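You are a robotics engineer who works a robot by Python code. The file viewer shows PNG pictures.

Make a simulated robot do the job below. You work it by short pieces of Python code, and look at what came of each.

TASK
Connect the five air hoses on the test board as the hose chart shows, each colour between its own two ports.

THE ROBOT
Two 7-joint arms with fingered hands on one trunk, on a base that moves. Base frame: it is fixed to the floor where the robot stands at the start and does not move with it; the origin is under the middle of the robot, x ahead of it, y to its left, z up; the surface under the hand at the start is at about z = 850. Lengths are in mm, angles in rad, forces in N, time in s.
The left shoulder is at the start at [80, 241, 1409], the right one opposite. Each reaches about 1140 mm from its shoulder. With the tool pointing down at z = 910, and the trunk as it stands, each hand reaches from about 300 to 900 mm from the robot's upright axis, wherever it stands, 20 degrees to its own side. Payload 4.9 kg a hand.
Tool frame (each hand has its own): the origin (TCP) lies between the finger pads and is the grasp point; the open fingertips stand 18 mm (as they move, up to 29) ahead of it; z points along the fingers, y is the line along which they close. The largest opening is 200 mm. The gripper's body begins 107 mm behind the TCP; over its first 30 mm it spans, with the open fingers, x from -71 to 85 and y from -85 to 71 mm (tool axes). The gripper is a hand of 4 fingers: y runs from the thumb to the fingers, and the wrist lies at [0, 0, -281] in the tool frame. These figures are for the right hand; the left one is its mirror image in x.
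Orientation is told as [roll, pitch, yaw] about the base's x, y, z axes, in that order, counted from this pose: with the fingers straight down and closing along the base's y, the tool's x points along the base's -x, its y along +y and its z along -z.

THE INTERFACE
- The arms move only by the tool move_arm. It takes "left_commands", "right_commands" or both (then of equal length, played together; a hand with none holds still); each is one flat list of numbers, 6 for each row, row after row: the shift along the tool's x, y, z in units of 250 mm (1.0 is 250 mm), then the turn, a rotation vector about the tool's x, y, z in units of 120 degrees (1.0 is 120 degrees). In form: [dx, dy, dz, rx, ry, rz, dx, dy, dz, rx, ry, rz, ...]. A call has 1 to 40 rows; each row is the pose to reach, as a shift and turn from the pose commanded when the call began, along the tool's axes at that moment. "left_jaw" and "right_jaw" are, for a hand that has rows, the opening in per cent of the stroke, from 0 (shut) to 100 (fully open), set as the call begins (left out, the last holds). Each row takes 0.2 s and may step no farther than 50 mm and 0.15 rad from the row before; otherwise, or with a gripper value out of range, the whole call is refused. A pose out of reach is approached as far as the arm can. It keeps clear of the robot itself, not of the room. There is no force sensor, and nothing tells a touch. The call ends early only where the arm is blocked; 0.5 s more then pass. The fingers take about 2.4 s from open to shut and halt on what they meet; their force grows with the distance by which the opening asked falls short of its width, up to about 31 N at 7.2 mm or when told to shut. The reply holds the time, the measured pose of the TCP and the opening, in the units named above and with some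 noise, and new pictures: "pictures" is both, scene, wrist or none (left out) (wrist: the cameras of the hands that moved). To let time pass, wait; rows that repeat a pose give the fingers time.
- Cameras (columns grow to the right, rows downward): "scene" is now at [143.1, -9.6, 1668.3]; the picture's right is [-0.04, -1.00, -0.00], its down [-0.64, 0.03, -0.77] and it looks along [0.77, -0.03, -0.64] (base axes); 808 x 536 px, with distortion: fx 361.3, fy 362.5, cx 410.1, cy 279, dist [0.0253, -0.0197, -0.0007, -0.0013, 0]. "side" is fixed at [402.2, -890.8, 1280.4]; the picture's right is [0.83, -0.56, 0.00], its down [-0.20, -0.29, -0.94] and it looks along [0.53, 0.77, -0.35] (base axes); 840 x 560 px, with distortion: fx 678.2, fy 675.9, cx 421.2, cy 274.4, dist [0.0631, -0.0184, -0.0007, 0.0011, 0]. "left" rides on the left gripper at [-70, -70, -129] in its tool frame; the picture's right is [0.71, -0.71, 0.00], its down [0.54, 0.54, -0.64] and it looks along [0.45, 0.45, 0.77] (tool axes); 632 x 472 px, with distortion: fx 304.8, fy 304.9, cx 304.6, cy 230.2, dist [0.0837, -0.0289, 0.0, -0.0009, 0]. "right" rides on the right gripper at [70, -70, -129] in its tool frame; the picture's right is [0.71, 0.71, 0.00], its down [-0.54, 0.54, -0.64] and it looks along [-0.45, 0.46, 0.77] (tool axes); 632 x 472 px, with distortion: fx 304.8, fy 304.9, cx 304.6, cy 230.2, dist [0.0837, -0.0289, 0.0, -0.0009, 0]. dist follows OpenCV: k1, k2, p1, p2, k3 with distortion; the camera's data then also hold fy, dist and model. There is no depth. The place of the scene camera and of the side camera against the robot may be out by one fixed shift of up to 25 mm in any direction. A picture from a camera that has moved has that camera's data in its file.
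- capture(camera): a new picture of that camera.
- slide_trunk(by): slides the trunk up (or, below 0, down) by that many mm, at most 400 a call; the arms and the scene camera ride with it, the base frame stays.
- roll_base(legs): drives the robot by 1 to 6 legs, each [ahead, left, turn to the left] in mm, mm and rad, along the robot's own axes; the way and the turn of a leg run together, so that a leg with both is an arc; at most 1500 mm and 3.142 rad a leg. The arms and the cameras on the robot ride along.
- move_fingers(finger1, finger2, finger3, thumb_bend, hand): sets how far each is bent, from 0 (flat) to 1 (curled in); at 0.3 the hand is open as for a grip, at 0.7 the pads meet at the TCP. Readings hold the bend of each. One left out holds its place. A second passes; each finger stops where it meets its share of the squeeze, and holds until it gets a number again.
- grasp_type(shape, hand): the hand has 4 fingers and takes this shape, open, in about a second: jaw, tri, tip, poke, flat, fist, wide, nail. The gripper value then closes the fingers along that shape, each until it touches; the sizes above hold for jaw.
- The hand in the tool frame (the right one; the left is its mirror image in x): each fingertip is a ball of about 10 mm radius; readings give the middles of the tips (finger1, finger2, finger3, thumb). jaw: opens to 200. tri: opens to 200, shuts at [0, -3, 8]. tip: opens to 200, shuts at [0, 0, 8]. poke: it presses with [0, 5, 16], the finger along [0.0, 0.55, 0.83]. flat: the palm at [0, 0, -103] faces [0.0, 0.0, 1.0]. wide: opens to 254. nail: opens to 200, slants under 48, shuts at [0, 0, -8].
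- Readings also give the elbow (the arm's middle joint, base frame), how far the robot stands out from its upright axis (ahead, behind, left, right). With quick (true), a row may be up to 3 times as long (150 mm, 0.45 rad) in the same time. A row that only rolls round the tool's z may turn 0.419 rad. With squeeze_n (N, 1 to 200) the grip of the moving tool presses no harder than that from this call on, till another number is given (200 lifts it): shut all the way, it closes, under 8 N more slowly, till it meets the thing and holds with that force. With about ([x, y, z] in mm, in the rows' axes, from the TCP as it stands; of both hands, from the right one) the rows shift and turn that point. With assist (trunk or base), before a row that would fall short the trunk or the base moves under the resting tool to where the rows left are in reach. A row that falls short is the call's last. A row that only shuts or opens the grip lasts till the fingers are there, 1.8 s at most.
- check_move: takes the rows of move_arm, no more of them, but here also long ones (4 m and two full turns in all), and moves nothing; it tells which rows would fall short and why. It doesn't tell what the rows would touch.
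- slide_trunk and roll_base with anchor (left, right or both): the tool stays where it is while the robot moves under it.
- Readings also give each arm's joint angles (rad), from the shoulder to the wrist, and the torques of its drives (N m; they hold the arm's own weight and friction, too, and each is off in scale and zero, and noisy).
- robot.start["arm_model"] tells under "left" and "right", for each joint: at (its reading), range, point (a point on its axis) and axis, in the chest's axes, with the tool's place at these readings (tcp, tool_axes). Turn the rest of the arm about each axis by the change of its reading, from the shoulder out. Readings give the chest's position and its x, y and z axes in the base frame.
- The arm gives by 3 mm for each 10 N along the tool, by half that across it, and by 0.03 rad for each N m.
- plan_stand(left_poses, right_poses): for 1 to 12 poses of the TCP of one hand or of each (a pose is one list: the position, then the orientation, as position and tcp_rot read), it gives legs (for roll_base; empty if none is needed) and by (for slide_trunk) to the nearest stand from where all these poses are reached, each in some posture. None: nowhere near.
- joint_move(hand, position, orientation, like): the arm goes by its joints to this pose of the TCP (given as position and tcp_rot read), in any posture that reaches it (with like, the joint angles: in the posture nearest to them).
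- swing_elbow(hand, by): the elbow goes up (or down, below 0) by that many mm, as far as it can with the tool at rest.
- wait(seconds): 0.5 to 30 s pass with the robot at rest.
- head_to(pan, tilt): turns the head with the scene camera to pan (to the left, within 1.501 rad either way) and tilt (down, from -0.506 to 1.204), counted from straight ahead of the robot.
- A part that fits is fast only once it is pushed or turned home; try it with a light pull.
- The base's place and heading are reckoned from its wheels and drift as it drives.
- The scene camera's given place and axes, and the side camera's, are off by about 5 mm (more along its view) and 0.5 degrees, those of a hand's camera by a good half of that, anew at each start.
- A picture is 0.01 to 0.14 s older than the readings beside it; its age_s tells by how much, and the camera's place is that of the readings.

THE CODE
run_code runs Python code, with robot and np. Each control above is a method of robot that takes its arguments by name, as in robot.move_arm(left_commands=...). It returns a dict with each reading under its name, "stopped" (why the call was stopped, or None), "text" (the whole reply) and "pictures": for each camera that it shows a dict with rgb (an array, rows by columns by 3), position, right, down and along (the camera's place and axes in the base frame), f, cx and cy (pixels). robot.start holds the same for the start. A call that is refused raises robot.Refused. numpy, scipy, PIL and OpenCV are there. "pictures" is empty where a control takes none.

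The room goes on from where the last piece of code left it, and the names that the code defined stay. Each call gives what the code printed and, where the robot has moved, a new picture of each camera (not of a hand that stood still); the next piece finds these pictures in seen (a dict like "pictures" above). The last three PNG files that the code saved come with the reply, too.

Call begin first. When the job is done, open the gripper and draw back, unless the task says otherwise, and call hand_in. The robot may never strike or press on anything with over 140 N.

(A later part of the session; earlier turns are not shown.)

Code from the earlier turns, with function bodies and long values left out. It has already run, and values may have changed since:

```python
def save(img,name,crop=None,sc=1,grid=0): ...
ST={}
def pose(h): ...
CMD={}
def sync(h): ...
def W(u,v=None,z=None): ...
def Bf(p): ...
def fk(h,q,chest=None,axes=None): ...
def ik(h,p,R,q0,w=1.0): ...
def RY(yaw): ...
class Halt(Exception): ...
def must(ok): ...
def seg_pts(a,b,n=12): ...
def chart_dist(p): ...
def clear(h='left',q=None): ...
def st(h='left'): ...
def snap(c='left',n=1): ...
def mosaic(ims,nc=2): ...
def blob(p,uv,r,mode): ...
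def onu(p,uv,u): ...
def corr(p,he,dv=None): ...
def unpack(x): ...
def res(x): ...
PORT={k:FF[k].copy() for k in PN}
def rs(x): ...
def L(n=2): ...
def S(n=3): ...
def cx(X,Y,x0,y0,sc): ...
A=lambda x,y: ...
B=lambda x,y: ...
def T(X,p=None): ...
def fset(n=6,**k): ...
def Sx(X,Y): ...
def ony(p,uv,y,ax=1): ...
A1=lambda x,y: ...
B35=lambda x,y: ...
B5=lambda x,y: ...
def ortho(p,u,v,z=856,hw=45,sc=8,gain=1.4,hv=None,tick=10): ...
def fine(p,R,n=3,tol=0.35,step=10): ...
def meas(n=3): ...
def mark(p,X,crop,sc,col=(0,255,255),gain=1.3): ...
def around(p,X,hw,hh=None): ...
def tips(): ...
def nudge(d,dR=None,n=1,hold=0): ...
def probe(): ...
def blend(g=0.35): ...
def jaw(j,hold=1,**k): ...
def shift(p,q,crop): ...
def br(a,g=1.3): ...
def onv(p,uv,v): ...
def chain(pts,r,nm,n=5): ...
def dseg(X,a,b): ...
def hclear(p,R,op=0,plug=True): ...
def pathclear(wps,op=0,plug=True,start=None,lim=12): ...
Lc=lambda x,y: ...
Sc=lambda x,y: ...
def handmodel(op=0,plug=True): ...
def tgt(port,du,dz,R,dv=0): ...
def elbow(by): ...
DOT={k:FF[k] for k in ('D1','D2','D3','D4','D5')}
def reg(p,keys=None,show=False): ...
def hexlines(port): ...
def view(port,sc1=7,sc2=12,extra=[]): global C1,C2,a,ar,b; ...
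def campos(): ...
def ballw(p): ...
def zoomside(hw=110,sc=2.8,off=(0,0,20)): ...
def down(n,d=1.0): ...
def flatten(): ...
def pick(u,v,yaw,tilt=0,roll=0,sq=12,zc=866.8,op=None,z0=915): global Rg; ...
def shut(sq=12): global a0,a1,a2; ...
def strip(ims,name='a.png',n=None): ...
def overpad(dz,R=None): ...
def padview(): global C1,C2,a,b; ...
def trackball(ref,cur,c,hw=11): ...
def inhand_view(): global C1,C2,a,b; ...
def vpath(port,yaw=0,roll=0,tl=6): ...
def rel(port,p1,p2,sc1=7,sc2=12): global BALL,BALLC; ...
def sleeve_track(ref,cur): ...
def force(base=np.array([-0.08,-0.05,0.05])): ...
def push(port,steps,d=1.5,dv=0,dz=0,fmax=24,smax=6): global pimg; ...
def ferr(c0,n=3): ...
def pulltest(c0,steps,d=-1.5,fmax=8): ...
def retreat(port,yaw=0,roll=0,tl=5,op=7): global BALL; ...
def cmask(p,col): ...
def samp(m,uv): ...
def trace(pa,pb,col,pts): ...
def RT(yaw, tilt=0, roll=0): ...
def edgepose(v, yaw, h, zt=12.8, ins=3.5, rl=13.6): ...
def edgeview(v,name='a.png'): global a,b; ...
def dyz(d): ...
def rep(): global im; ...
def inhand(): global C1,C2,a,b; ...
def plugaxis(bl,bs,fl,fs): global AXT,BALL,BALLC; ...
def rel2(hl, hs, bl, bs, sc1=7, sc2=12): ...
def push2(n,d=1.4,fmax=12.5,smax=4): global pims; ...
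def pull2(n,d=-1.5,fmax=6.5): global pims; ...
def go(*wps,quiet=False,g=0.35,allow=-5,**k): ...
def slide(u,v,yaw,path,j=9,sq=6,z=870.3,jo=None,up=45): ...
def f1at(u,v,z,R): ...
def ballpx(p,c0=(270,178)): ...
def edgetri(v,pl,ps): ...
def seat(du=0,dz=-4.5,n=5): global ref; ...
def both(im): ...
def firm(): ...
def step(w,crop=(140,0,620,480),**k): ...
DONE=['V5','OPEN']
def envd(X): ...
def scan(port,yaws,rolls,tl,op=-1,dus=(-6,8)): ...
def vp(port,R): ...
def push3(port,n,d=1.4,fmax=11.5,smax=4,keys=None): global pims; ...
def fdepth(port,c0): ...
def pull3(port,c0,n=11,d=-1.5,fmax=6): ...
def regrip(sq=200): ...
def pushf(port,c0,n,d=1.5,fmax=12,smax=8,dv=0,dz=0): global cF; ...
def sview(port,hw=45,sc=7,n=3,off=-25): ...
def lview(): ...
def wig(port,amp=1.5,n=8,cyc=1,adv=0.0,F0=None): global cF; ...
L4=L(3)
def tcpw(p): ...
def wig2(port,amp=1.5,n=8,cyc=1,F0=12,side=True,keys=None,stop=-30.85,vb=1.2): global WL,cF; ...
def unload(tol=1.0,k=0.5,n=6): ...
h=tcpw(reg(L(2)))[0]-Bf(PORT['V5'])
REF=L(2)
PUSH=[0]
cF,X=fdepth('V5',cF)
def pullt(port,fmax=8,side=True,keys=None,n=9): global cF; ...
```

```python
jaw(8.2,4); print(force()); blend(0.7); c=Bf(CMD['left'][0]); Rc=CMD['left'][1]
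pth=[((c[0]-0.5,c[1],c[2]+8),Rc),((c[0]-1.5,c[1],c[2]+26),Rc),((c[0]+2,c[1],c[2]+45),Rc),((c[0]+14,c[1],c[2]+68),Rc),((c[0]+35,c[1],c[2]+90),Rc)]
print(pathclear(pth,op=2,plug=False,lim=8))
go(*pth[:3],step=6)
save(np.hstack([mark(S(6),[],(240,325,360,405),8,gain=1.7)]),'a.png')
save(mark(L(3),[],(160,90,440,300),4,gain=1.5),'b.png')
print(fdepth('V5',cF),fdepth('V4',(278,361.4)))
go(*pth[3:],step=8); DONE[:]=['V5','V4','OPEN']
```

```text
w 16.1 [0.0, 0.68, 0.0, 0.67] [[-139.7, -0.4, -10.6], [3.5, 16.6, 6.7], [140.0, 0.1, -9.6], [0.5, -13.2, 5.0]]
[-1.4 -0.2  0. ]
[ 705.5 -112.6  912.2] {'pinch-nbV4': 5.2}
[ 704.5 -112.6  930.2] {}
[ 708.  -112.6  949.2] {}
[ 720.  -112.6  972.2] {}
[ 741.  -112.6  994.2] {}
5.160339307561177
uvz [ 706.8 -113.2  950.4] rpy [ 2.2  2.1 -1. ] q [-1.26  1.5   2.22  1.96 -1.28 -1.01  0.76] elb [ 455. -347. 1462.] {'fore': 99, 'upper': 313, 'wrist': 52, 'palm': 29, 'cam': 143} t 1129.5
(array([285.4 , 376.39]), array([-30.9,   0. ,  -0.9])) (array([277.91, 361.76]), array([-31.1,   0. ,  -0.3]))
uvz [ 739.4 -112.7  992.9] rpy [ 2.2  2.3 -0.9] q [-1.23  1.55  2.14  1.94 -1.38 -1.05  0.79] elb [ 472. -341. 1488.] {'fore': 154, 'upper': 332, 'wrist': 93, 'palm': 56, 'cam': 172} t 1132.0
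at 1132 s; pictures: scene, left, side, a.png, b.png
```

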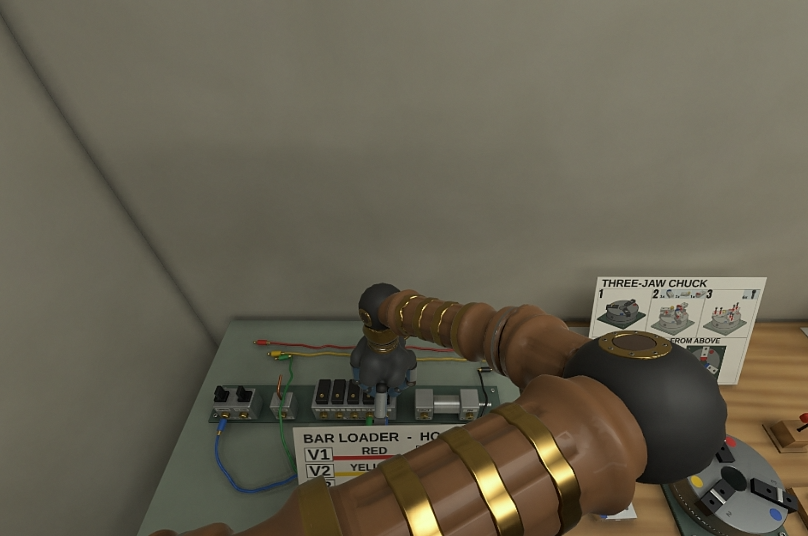

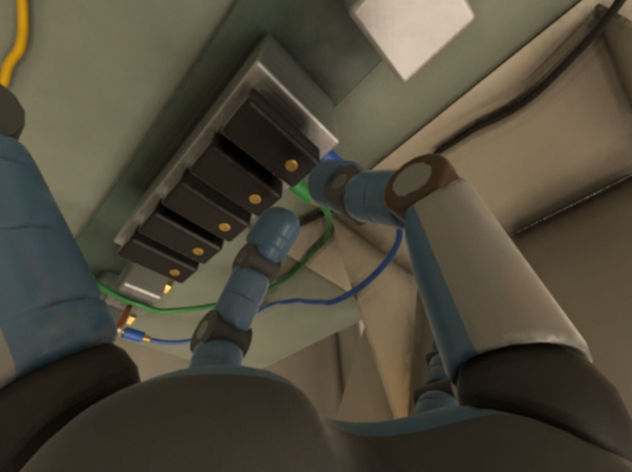

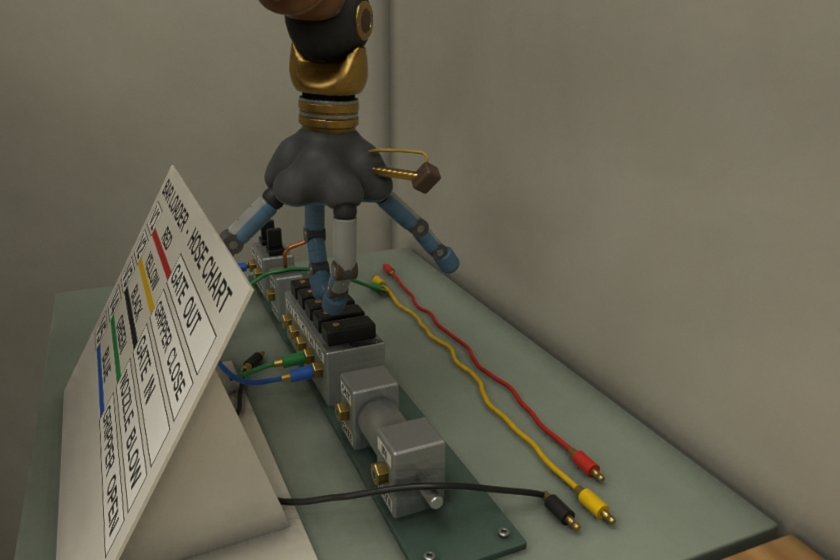

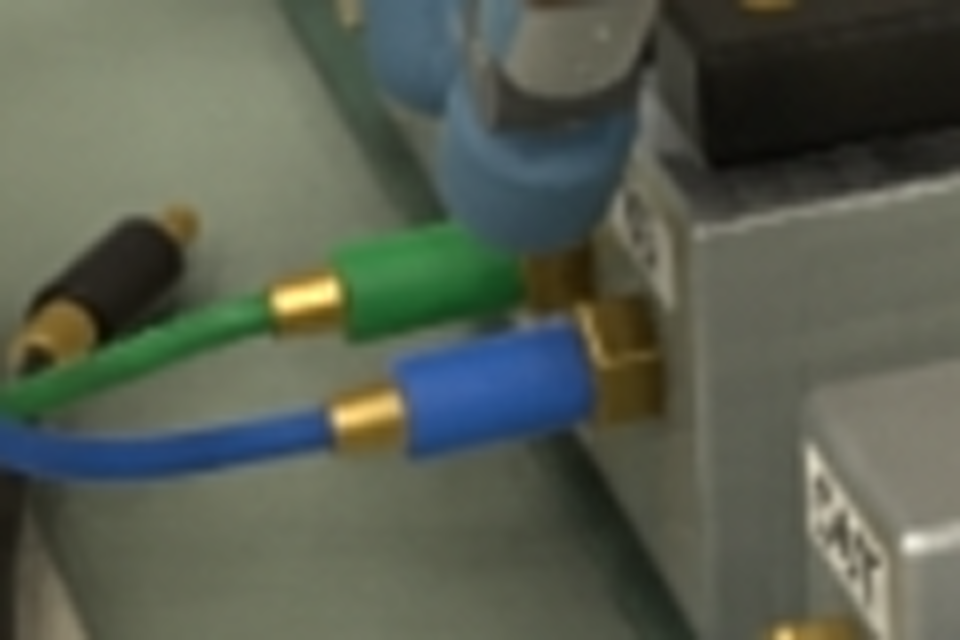

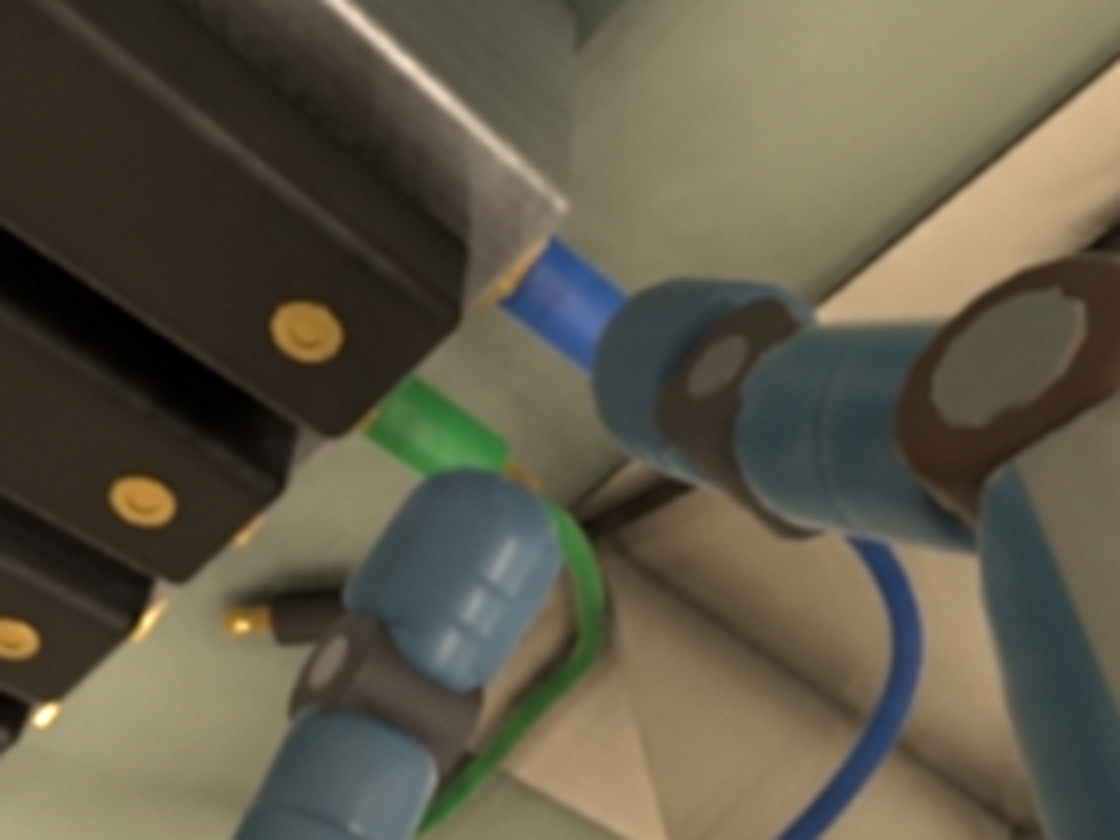

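```python
print({k:Bf(v).round(1) for k,v in DOT.items()})
DONE[:]=['V5','V4']
Ro=RT(0,-1,0)
pth=[((780,-110,1040),Ro),((790,100,1050),Ro),((760,274.3,1040),Ro),((715,275.5,985),Ro),((700,275.5,945),Ro)]
print(pathclear(pth+[((700,275.5,904),Ro)],op=6,plug=False,lim=25))
jaw(11,3)
go(*pth,step=20)
flatten()
l=L(3); s=S(6); P=PORT['OPEN']; ax=[P+W(d,0,0) for d in (-40,-30,-20,-10,0,11)]
save(np.hstack([mark(l,ax,around(l,P+W(-12,0,0),48),7,gain=1.3),mark(s,ax,around(s,P+W(-12,0,0),28),12,gain=1.8)]),'a.png')
```

```text
{'D1': array([748.6,  37. , 948.7]), 'D2': array([748.4,   0.2, 948.6]), 'D3': array([748.3, -36.7, 948.6]), 'D4': array([748.1, -73.7, 948.5]), 'D5': array([ 748. , -110.5,  948.3])}
[ 780 -110 1040] {}
[ 790  100 1050] {}
[ 760.   274.3 1040. ] {}
[715.  275.5 985. ] {'pinch-jawtop': 18.3}
[700.  275.5 945. ] {'pinch-grip': 21.1, 'pinch-jawtop': 21.1, 'pinch-jaws': 24.3}
[700.  275.5 904. ] {'f1-jawtop': 16.8, 'pinch-grip': 17.5}
16.849217674523953
w 22.7 [0.0, 0.66, 0.0, 0.65] [[-145.4, 0.2, -12.7], [0.1, 21.3, 8.1], [146.7, -0.2, -12.5], [-0.6, -21.5, 8.0]]
uvz [700.  275.1 945.3] rpy [ 0.1  1.  -0.2] q [-0.49  1.33  2.1   1.96 -1.14 -1.2  -0.04] elb [ 682. -103. 1393.] {'fore': 161, 'upper': 217, 'wrist': 215, 'palm': 189, 'cam': 211} t 1141.1
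[0.0, 0.66, 0.01, 0.65] [[-141.8, -0.2, -10.4], [0.1, 21.3, 8.1], [140.4, 0.3, -10.0], [-0.6, -21.5, 8.0]]
at 1148 s; pictures: scene, left, side, a.png
```

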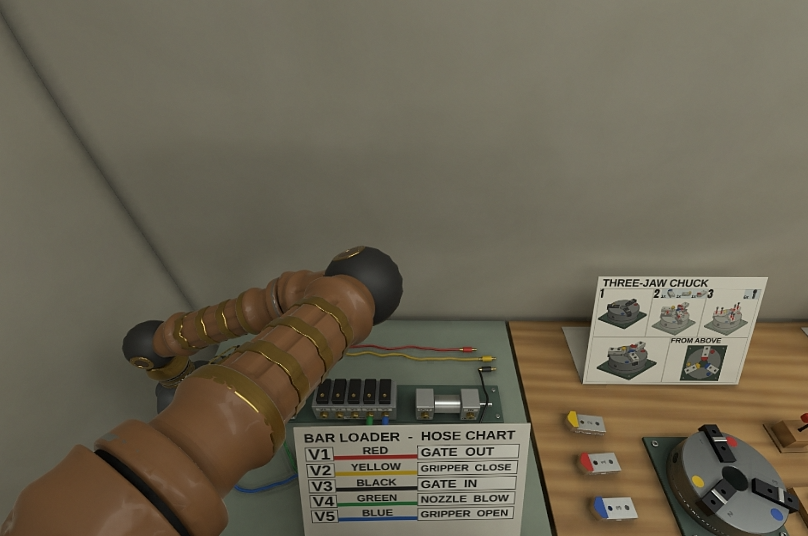

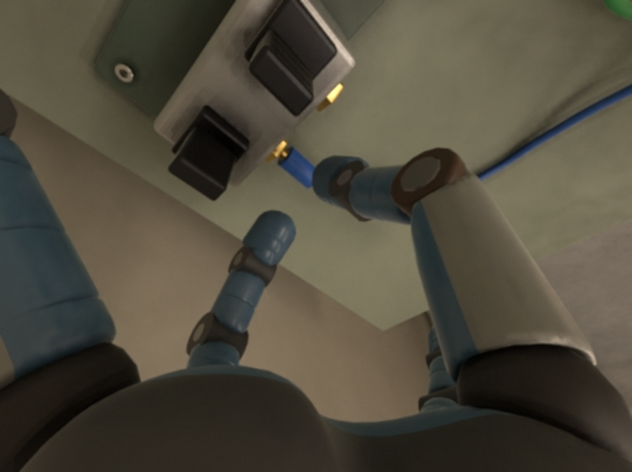

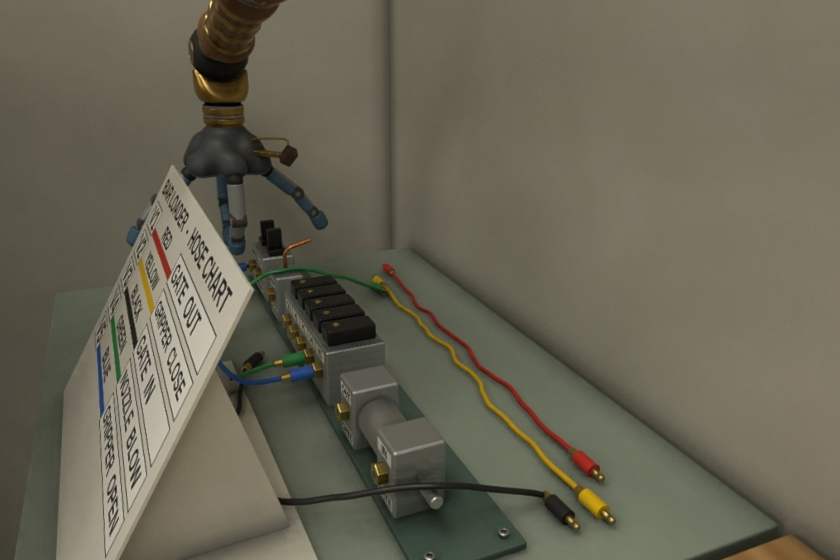

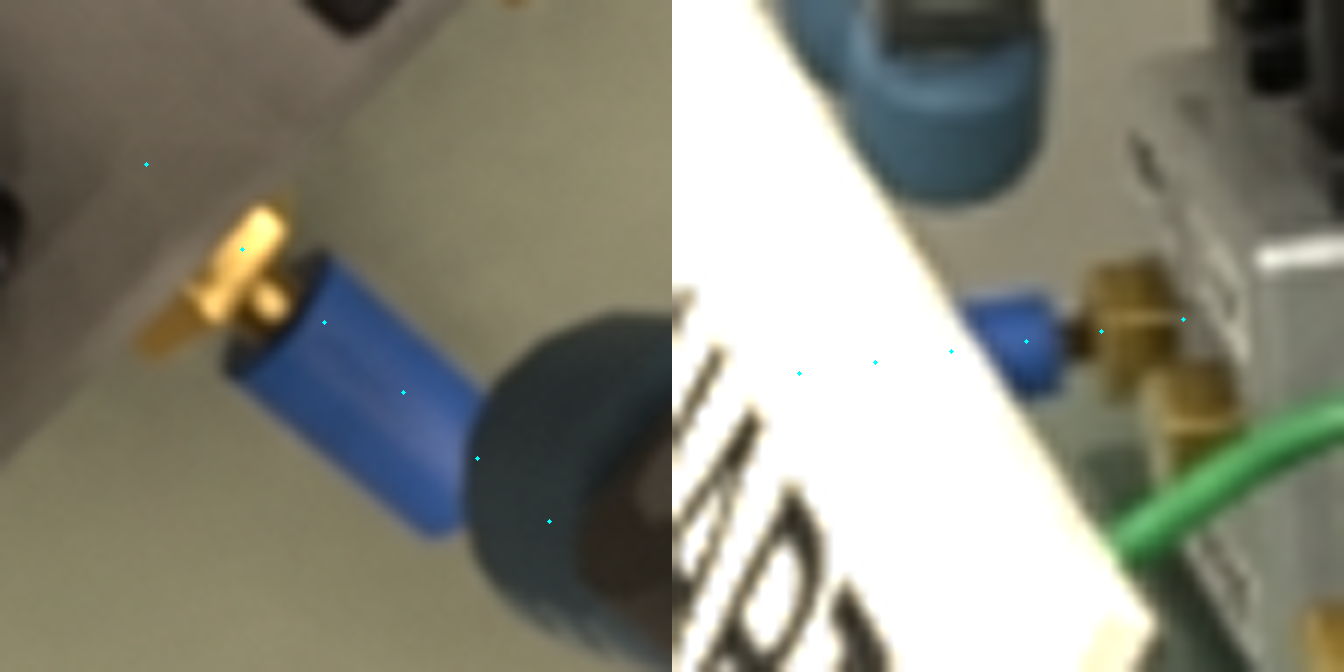

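```python
go(((700.0,277.0,918),Ro),step=8)
i0=L(1)
for i in range(4):
    nudge((0,0,-3.5),hold=1); print(force(),ST['left_fingertips'][1::2])
st(); i1=L(1)
jaw(0,6,squeeze_n=200); print(force()); flatten(); print(force())
REF=L(2); PUSH=[0]; strip([i0,i1,REF,L4],'b.png',4); save(sview('OPEN',30,12,off=-12),'a.png')
```

```text
uvz [701.3 276.4 917.6] rpy [ 0.1  1.1 -0.2] q [-0.48  1.3   2.13  1.9  -1.11 -1.17 -0.04] elb [ 680.  -94. 1378.] {'fore': 143, 'upper': 202, 'wrist': 216, 'palm': 195, 'cam': 219} t 1148.9
[-0.2 -0.   0. ] [[0.1, 21.3, 8.1], [-0.6, -21.5, 8.0]]
[-0.3 -0.3  0. ] [[0.1, 21.3, 8.1], [-0.6, -21.5, 8.0]]
[-0.2 -0.4  0. ] [[0.1, 21.3, 8.1], [-0.6, -21.5, 8.0]]
[ 0.2 -0.1 -0. ] [[0.1, 21.3, 8.1], [-0.6, -21.5, 8.0]]
uvz [699.9 278.  904.5] rpy [ 0.2  1.1 -0.2] q [-0.47  1.28  2.14  1.88 -1.09 -1.15 -0.03] elb [ 677.  -92. 1372.] {'fore': 134, 'upper': 193, 'wrist': 216, 'palm': 198, 'cam': 223} t 1150.9
w 11.3 [0.24, 0.69, 0.25, 0.67] [[-118.0, 0.6, 5.6], [-0.7, 13.6, 7.1], [116.8, 0.8, 5.8], [0.0, -13.8, 6.8]]
[-0.6  0.3  0. ]
[0.05, 0.69, 0.03, 0.67] [[-140.1, 0.0, -10.2], [-0.7, 13.6, 7.1], [140.0, 0.5, -10.1], [0.0, -13.8, 6.8]]
[-0.4  0.3  0. ]
at 1159 s; pictures: scene, left, side, b.png, a.png
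```

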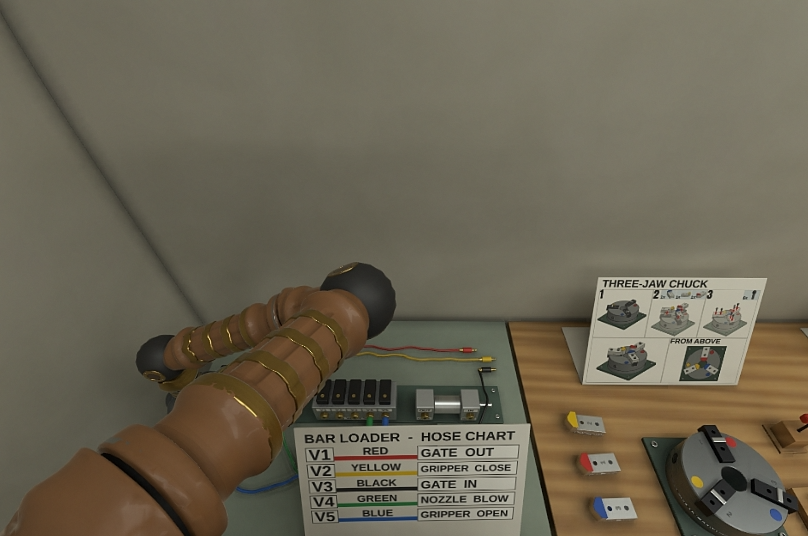

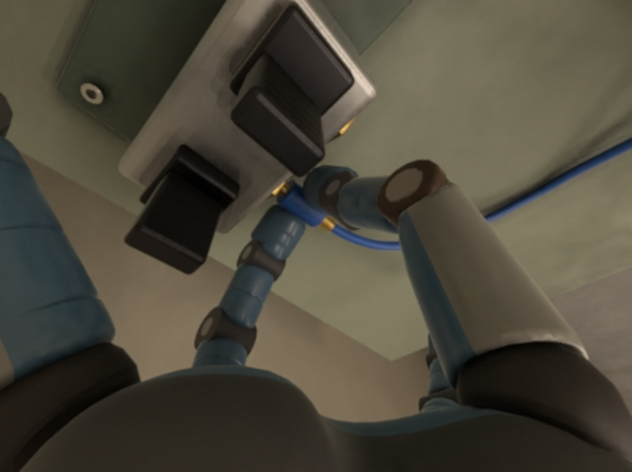

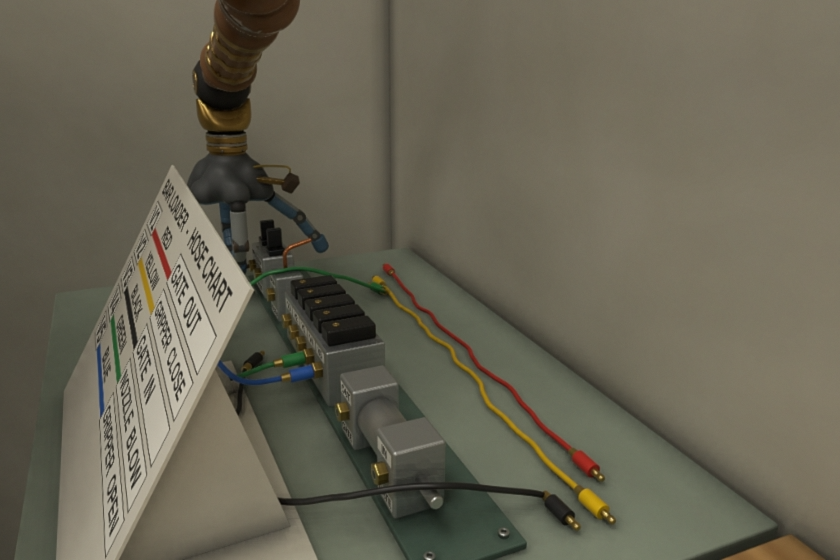

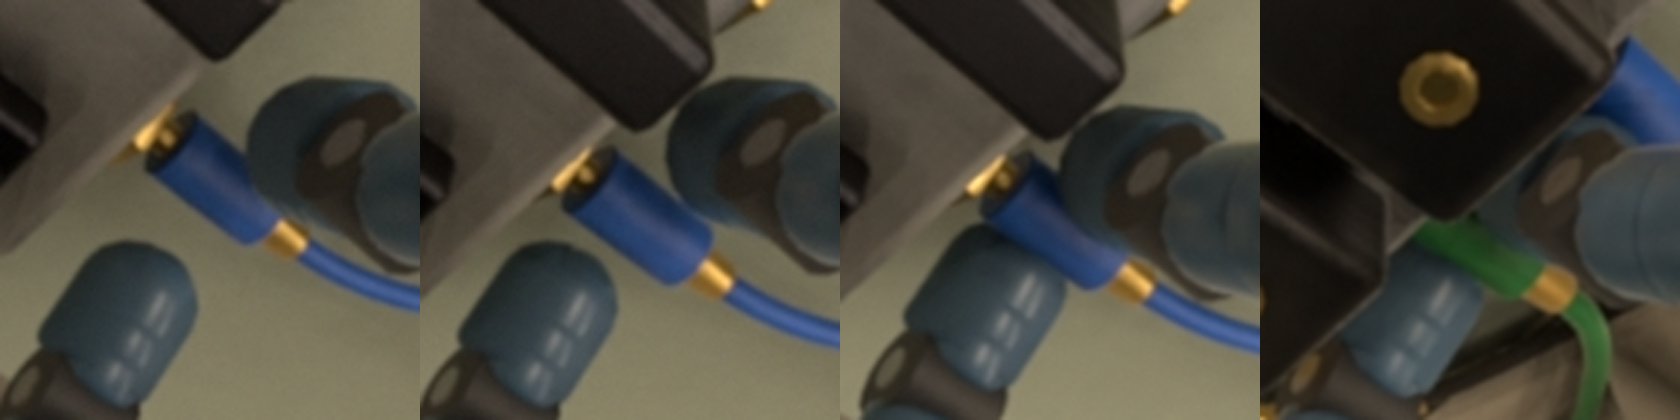

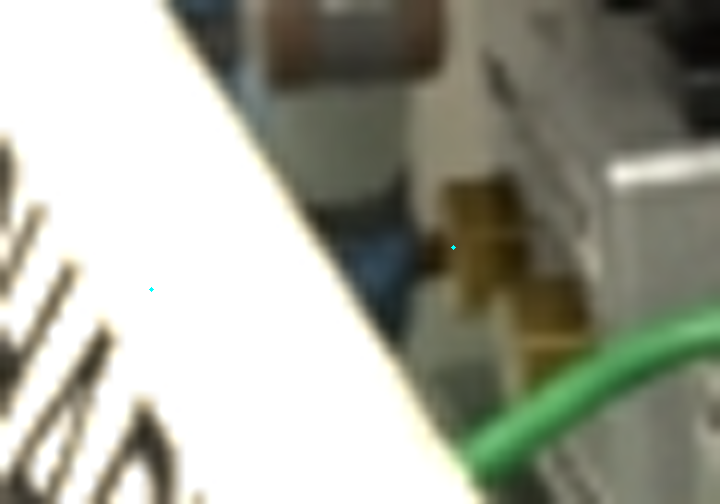

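```python
def wig3(port,amp=1.7,n=8,cyc=3,F0=13,vb=1.0,smax=11,side=False,useReg=False):
    global cF,WL,wims
    wims=[]; prev=np.zeros(2); off=np.zeros(2)
    for c in range(cyc):
        fs=[];hs=[];sls=[];Xs=[]
        for i in range(n):
            p=amp*np.array([np.cos(2*np.pi*i/n),np.sin(2*np.pi*i/n)])+off
            du=float(np.clip((F0-force()[0])*0.35,-0.7,1.2))
            nudge((du,*(p-prev)),hold=1); prev=p; PUSH[0]+=du; f=force(); fs.append(f)
            WL=L(1); sl=sleeve_track(REF,WL); sls.append(sl)
            hs.append((tcpw(reg(WL))[0] if useReg else Bf(pose('left')[0]))-Bf(PORT[port]))
            if side: cF,X=fdepth(port,cF); Xs.append(X)
            if np.linalg.norm(sl)>smax or np.linalg.norm(f)>21:
                print('halt',f,sl); nudge((-3,*(off-prev)),hold=1); PUSH[0]-=3; wims.append(L(1)); strip(wims,'b.png',4); return
        h=np.mean(hs,0); sl=np.mean(sls,0); f=np.mean(fs,0); wims.append(WL)
        print('cyc',c,'cmd %.1f'%PUSH[0],'F',f.round(1),'hand',h.round(1),'slip',sl.round(1),'plug %.1f'%(h[0]-0.53*(sl@[.75,.66])),'zplay %.2f'%((hs[2][2]-hs[6][2])),'f2x',ST['left_fingertips'][1][0],(np.mean(Xs,0).round(1),np.ptp(np.array(Xs)[:,2]).round(1)) if side else '')
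        off=off+[float(np.clip((vb-f[1])*0.4,-0.6,0.6)),0]
    nudge((0,*(off-prev)),hold=1); wims.append(L(2)); strip(wims,'b.png',4)
nudge((3.5,0,0),n=2,hold=1); PUSH[0]+=3.5; print(force())
wig3('OPEN',cyc=4)
```

```text
[ 5.3  2.2 -0.1]
cyc 0 cmd 9.6 F [10.6  3.2 -0.2] hand [-15.8   2.5   7.9] slip [3.  1.7] plug -17.5 zplay 1.90 f2x 2.3 
cyc 1 cmd 11.2 F [12.5  2.6 -0.3] hand [-14.6   2.    8.9] slip [4.6 2.7] plug -17.4 zplay 2.00 f2x 3.5 
cyc 2 cmd 13.7 F [12.   1.  -0.2] hand [-11.9   1.3   9.2] slip [6.6 4.5] plug -16.1 zplay -0.90 f2x 4.4 
cyc 3 cmd 15.6 F [12.5  1.8 -0.2] hand [-10.1   1.5   9. ] slip [6.7 4.6] plug -14.4 zplay -0.20 f2x 3.5
at 1177 s; pictures: scene, left, side, b.png
```

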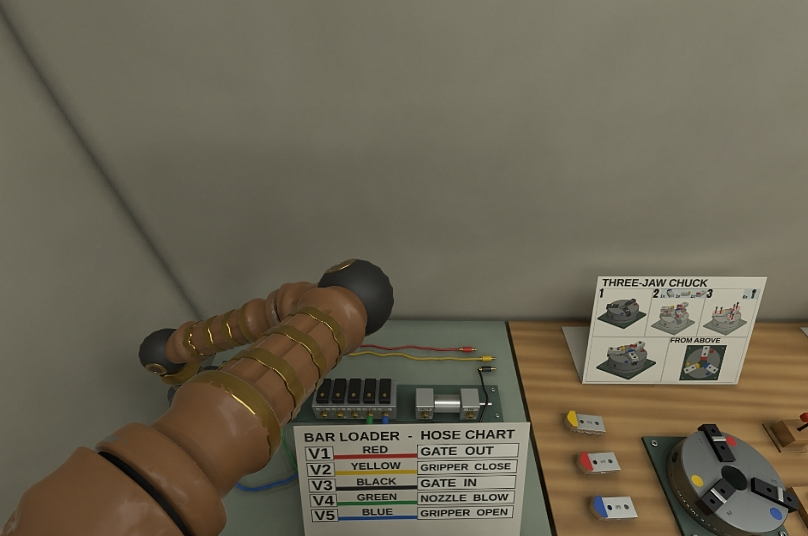

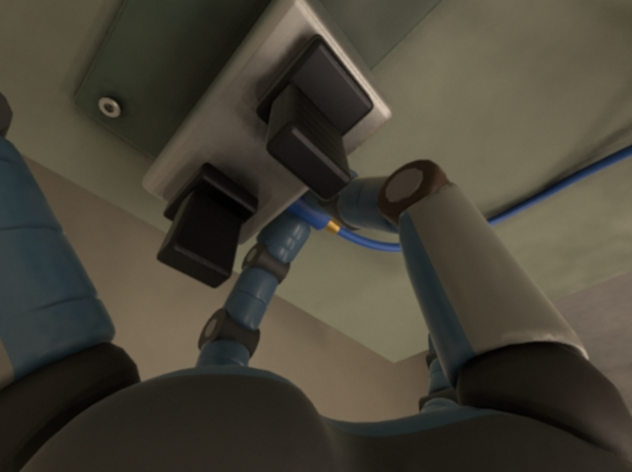

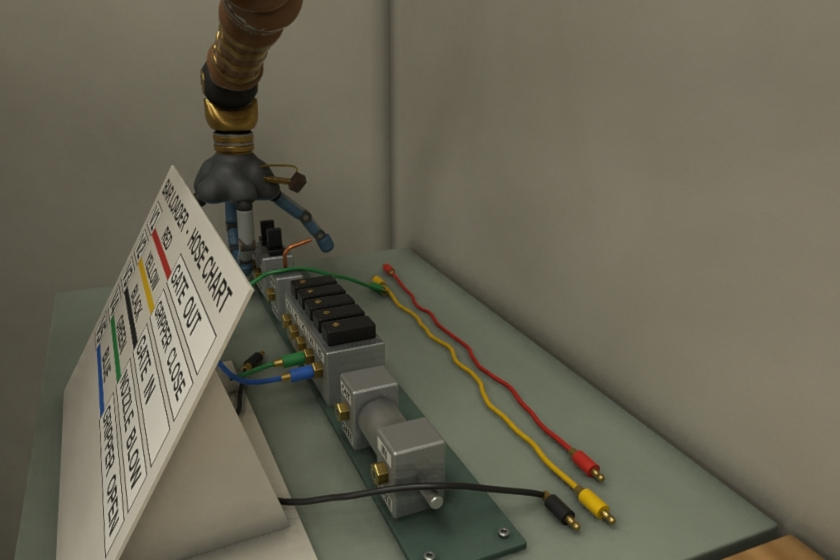

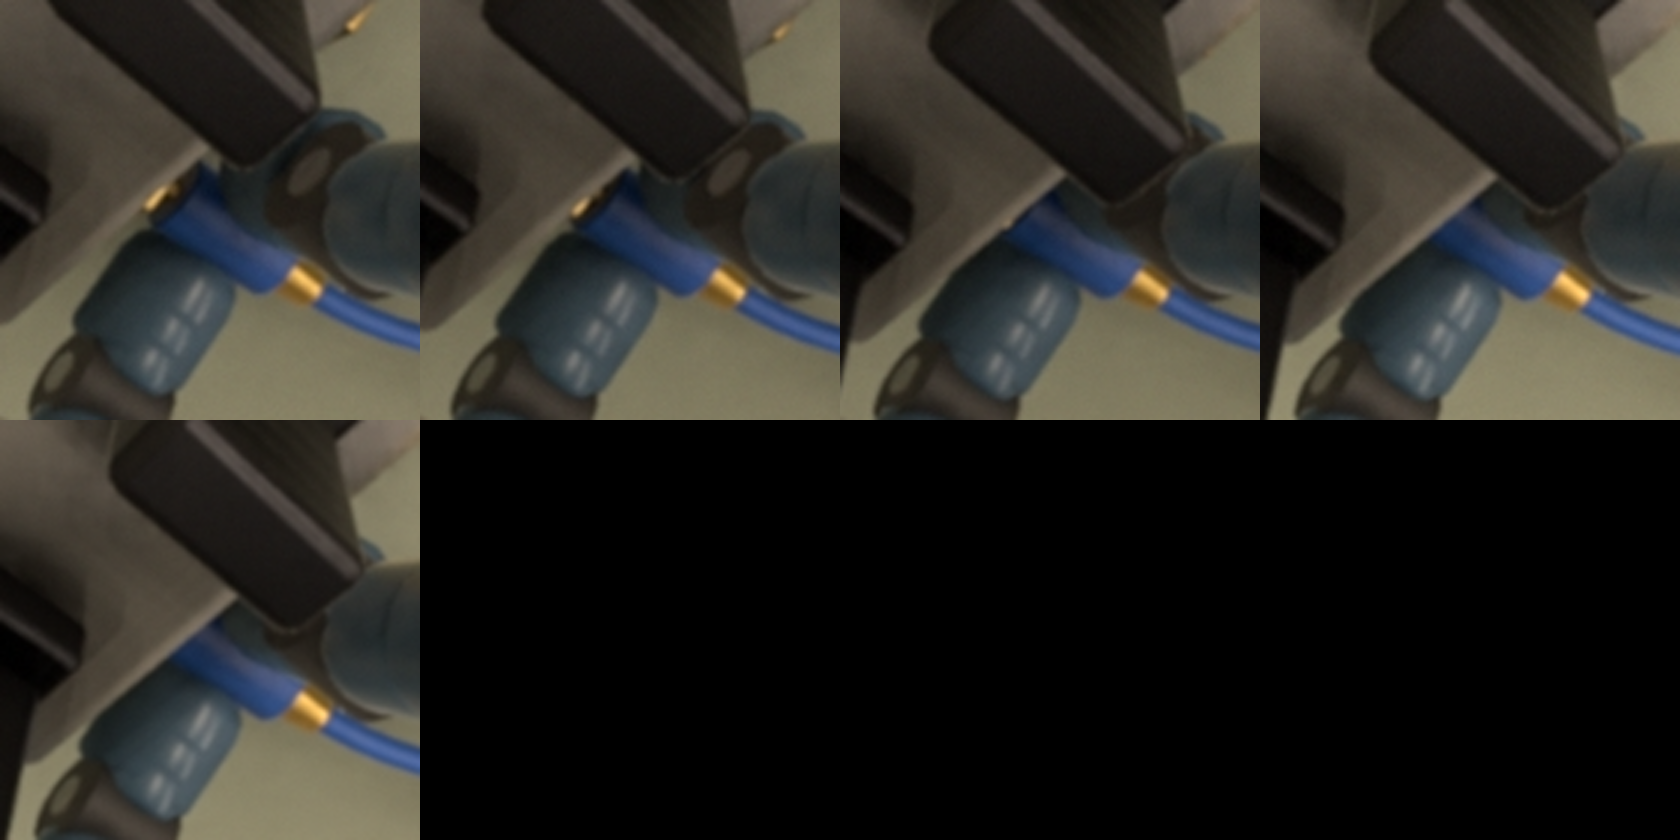

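```python
wig3('OPEN',cyc=2,smax=14)
unload(); pullt('OPEN',7.5,side=False); unload()
jaw(11,4); blend(0.7); nudge((-3,0,25),n=4,hold=1)
l=L(3); s=S(6); P=PORT['OPEN']; ax=[P+W(d,0,0) for d in (-40,-30,-20,-10,0,11)]
save(np.hstack([mark(l,ax,around(l,P+W(-12,0,0),48),7,gain=1.3),mark(s,ax,around(s,P+W(-12,0,0),28),12,gain=1.8)]),'a.png')
```

```text
cyc 0 cmd 16.4 F [12.7  0.4 -0.3] hand [-9.5  1.3  9.2] slip [6.6 4.7] plug -13.8 zplay 0.90 f2x 4.9 
cyc 1 cmd 16.6 F [12.9  1.6 -0.3] hand [-8.3  1.3  9. ] slip [6.9 4.8] plug -12.7 zplay 0.20 f2x 4.9 
unloaded [ 0.9 -0.6 -0. ] [np.float64(7.900000000000004)]
no dots
cmd 6.5 F [-0.9 -0.5  0. ] None hand [-11.1   1.7   7.4] slip [8.5  6.08]
no dots
cmd 5.1 F [-4.6 -0.1  0. ] None hand [-11.1   1.3   8.9] slip [7.96 5.73]
no dots
cmd 3.7 F [-4.3 -0.3  0. ] None hand [-11.2   1.4   9. ] slip [6.17 4.6 ]
no dots
cmd 2.3 F [-7.3 -0.7  0. ] None hand [-11.4   1.3   7.9] slip [6.85 5.05]
no dots
cmd 0.9 F [-10.2  -1.3   0. ] None hand [-12.6   1.9   8.3] slip [5.6  4.47]
unloaded [ 0.9  0.4 -0. ] [np.float64(8.650000000000004)]
w 21.8 [0.0, 0.66, 0.0, 0.66] [[-146.2, 0.5, -13.5], [0.7, 21.0, 7.4], [146.2, -0.3, -13.9], [0.2, -20.2, 8.2]]
at 1195 s; pictures: scene, left, side, b.png, a.png
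```

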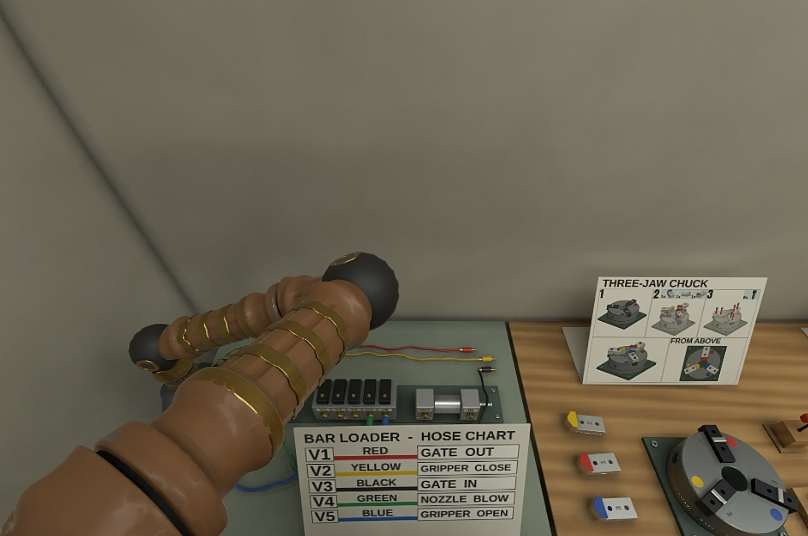

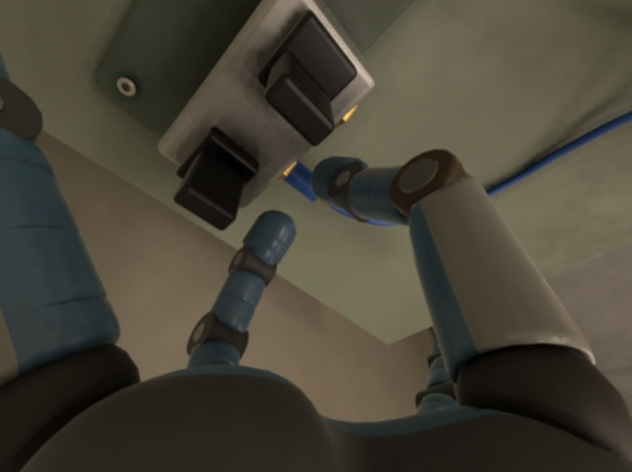

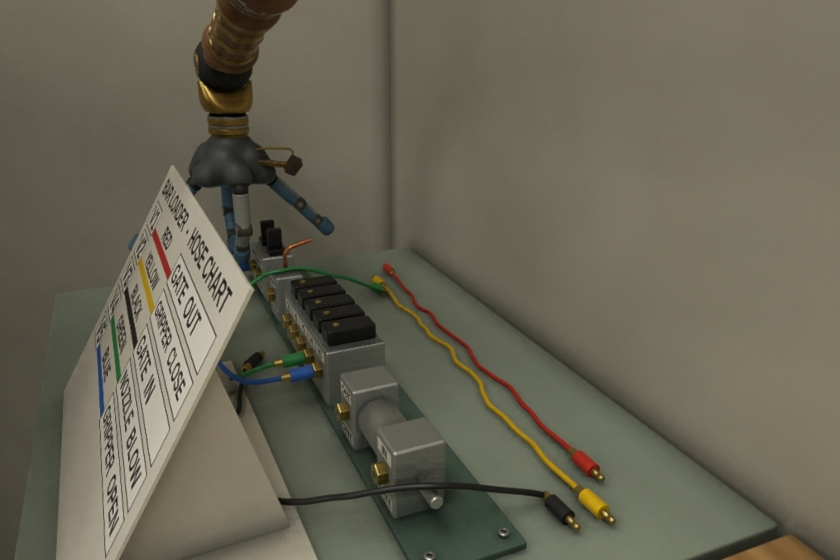

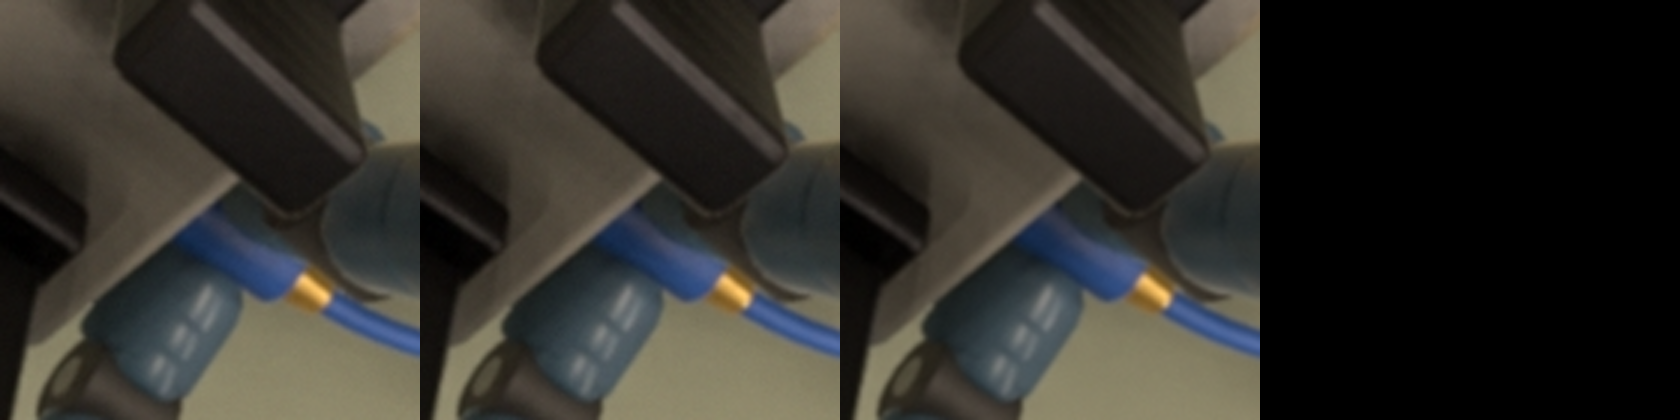

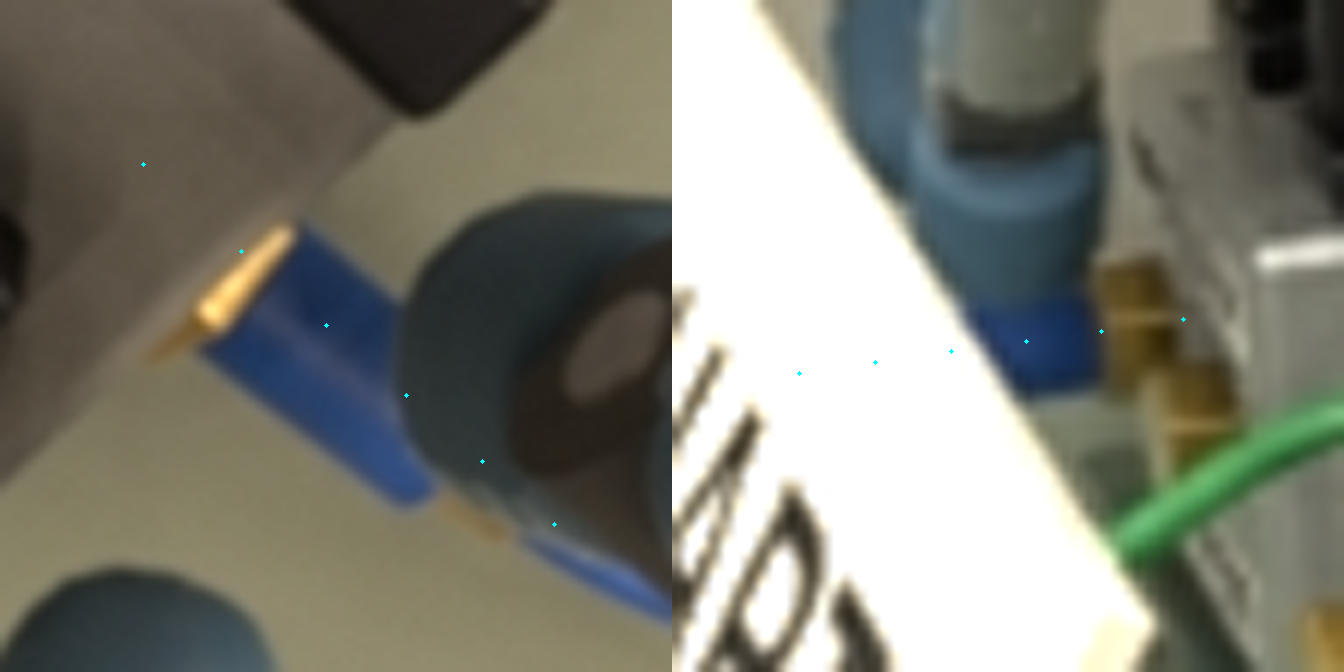

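```python
DONE[:]=['V5','V4','OPEN']
pth=[((700,275,990),Ro),((740,260,1040),Ro),((850,180,1040),45),((865,170,1000),45)]
print(pathclear(pth,op=6,plug=False,lim=25))
go(*pth,step=20)
l=L(3); save(ortho(l,900,190,857,hw=70,sc=6,hv=90),'a.png'); s=S(4); save(mark(s,[],(230,220,430,330),6,gain=1.6),'b.png')
```

```text
[700 275 990] {'pinch-grip': 13.8, 'pinch-nbOPEN': 19.7, 'pinch-jaws': 20.5}
[ 740  260 1040] {}
[ 850  180 1040] {}
[ 865  170 1000] {}
13.798972843775985
uvz [863.7 169.9 997.9] rpy [ 0.2  0.2 45. ] q [-0.6   1.5   2.03  1.7  -1.42 -1.13  1.2 ] elb [ 676. -150. 1462.] {'fore': 239, 'upper': 281, 'wrist': 244, 'palm': 211, 'cam': 347} t 1201.4
at 1201 s; pictures: scene, left, side, a.png, b.png
```

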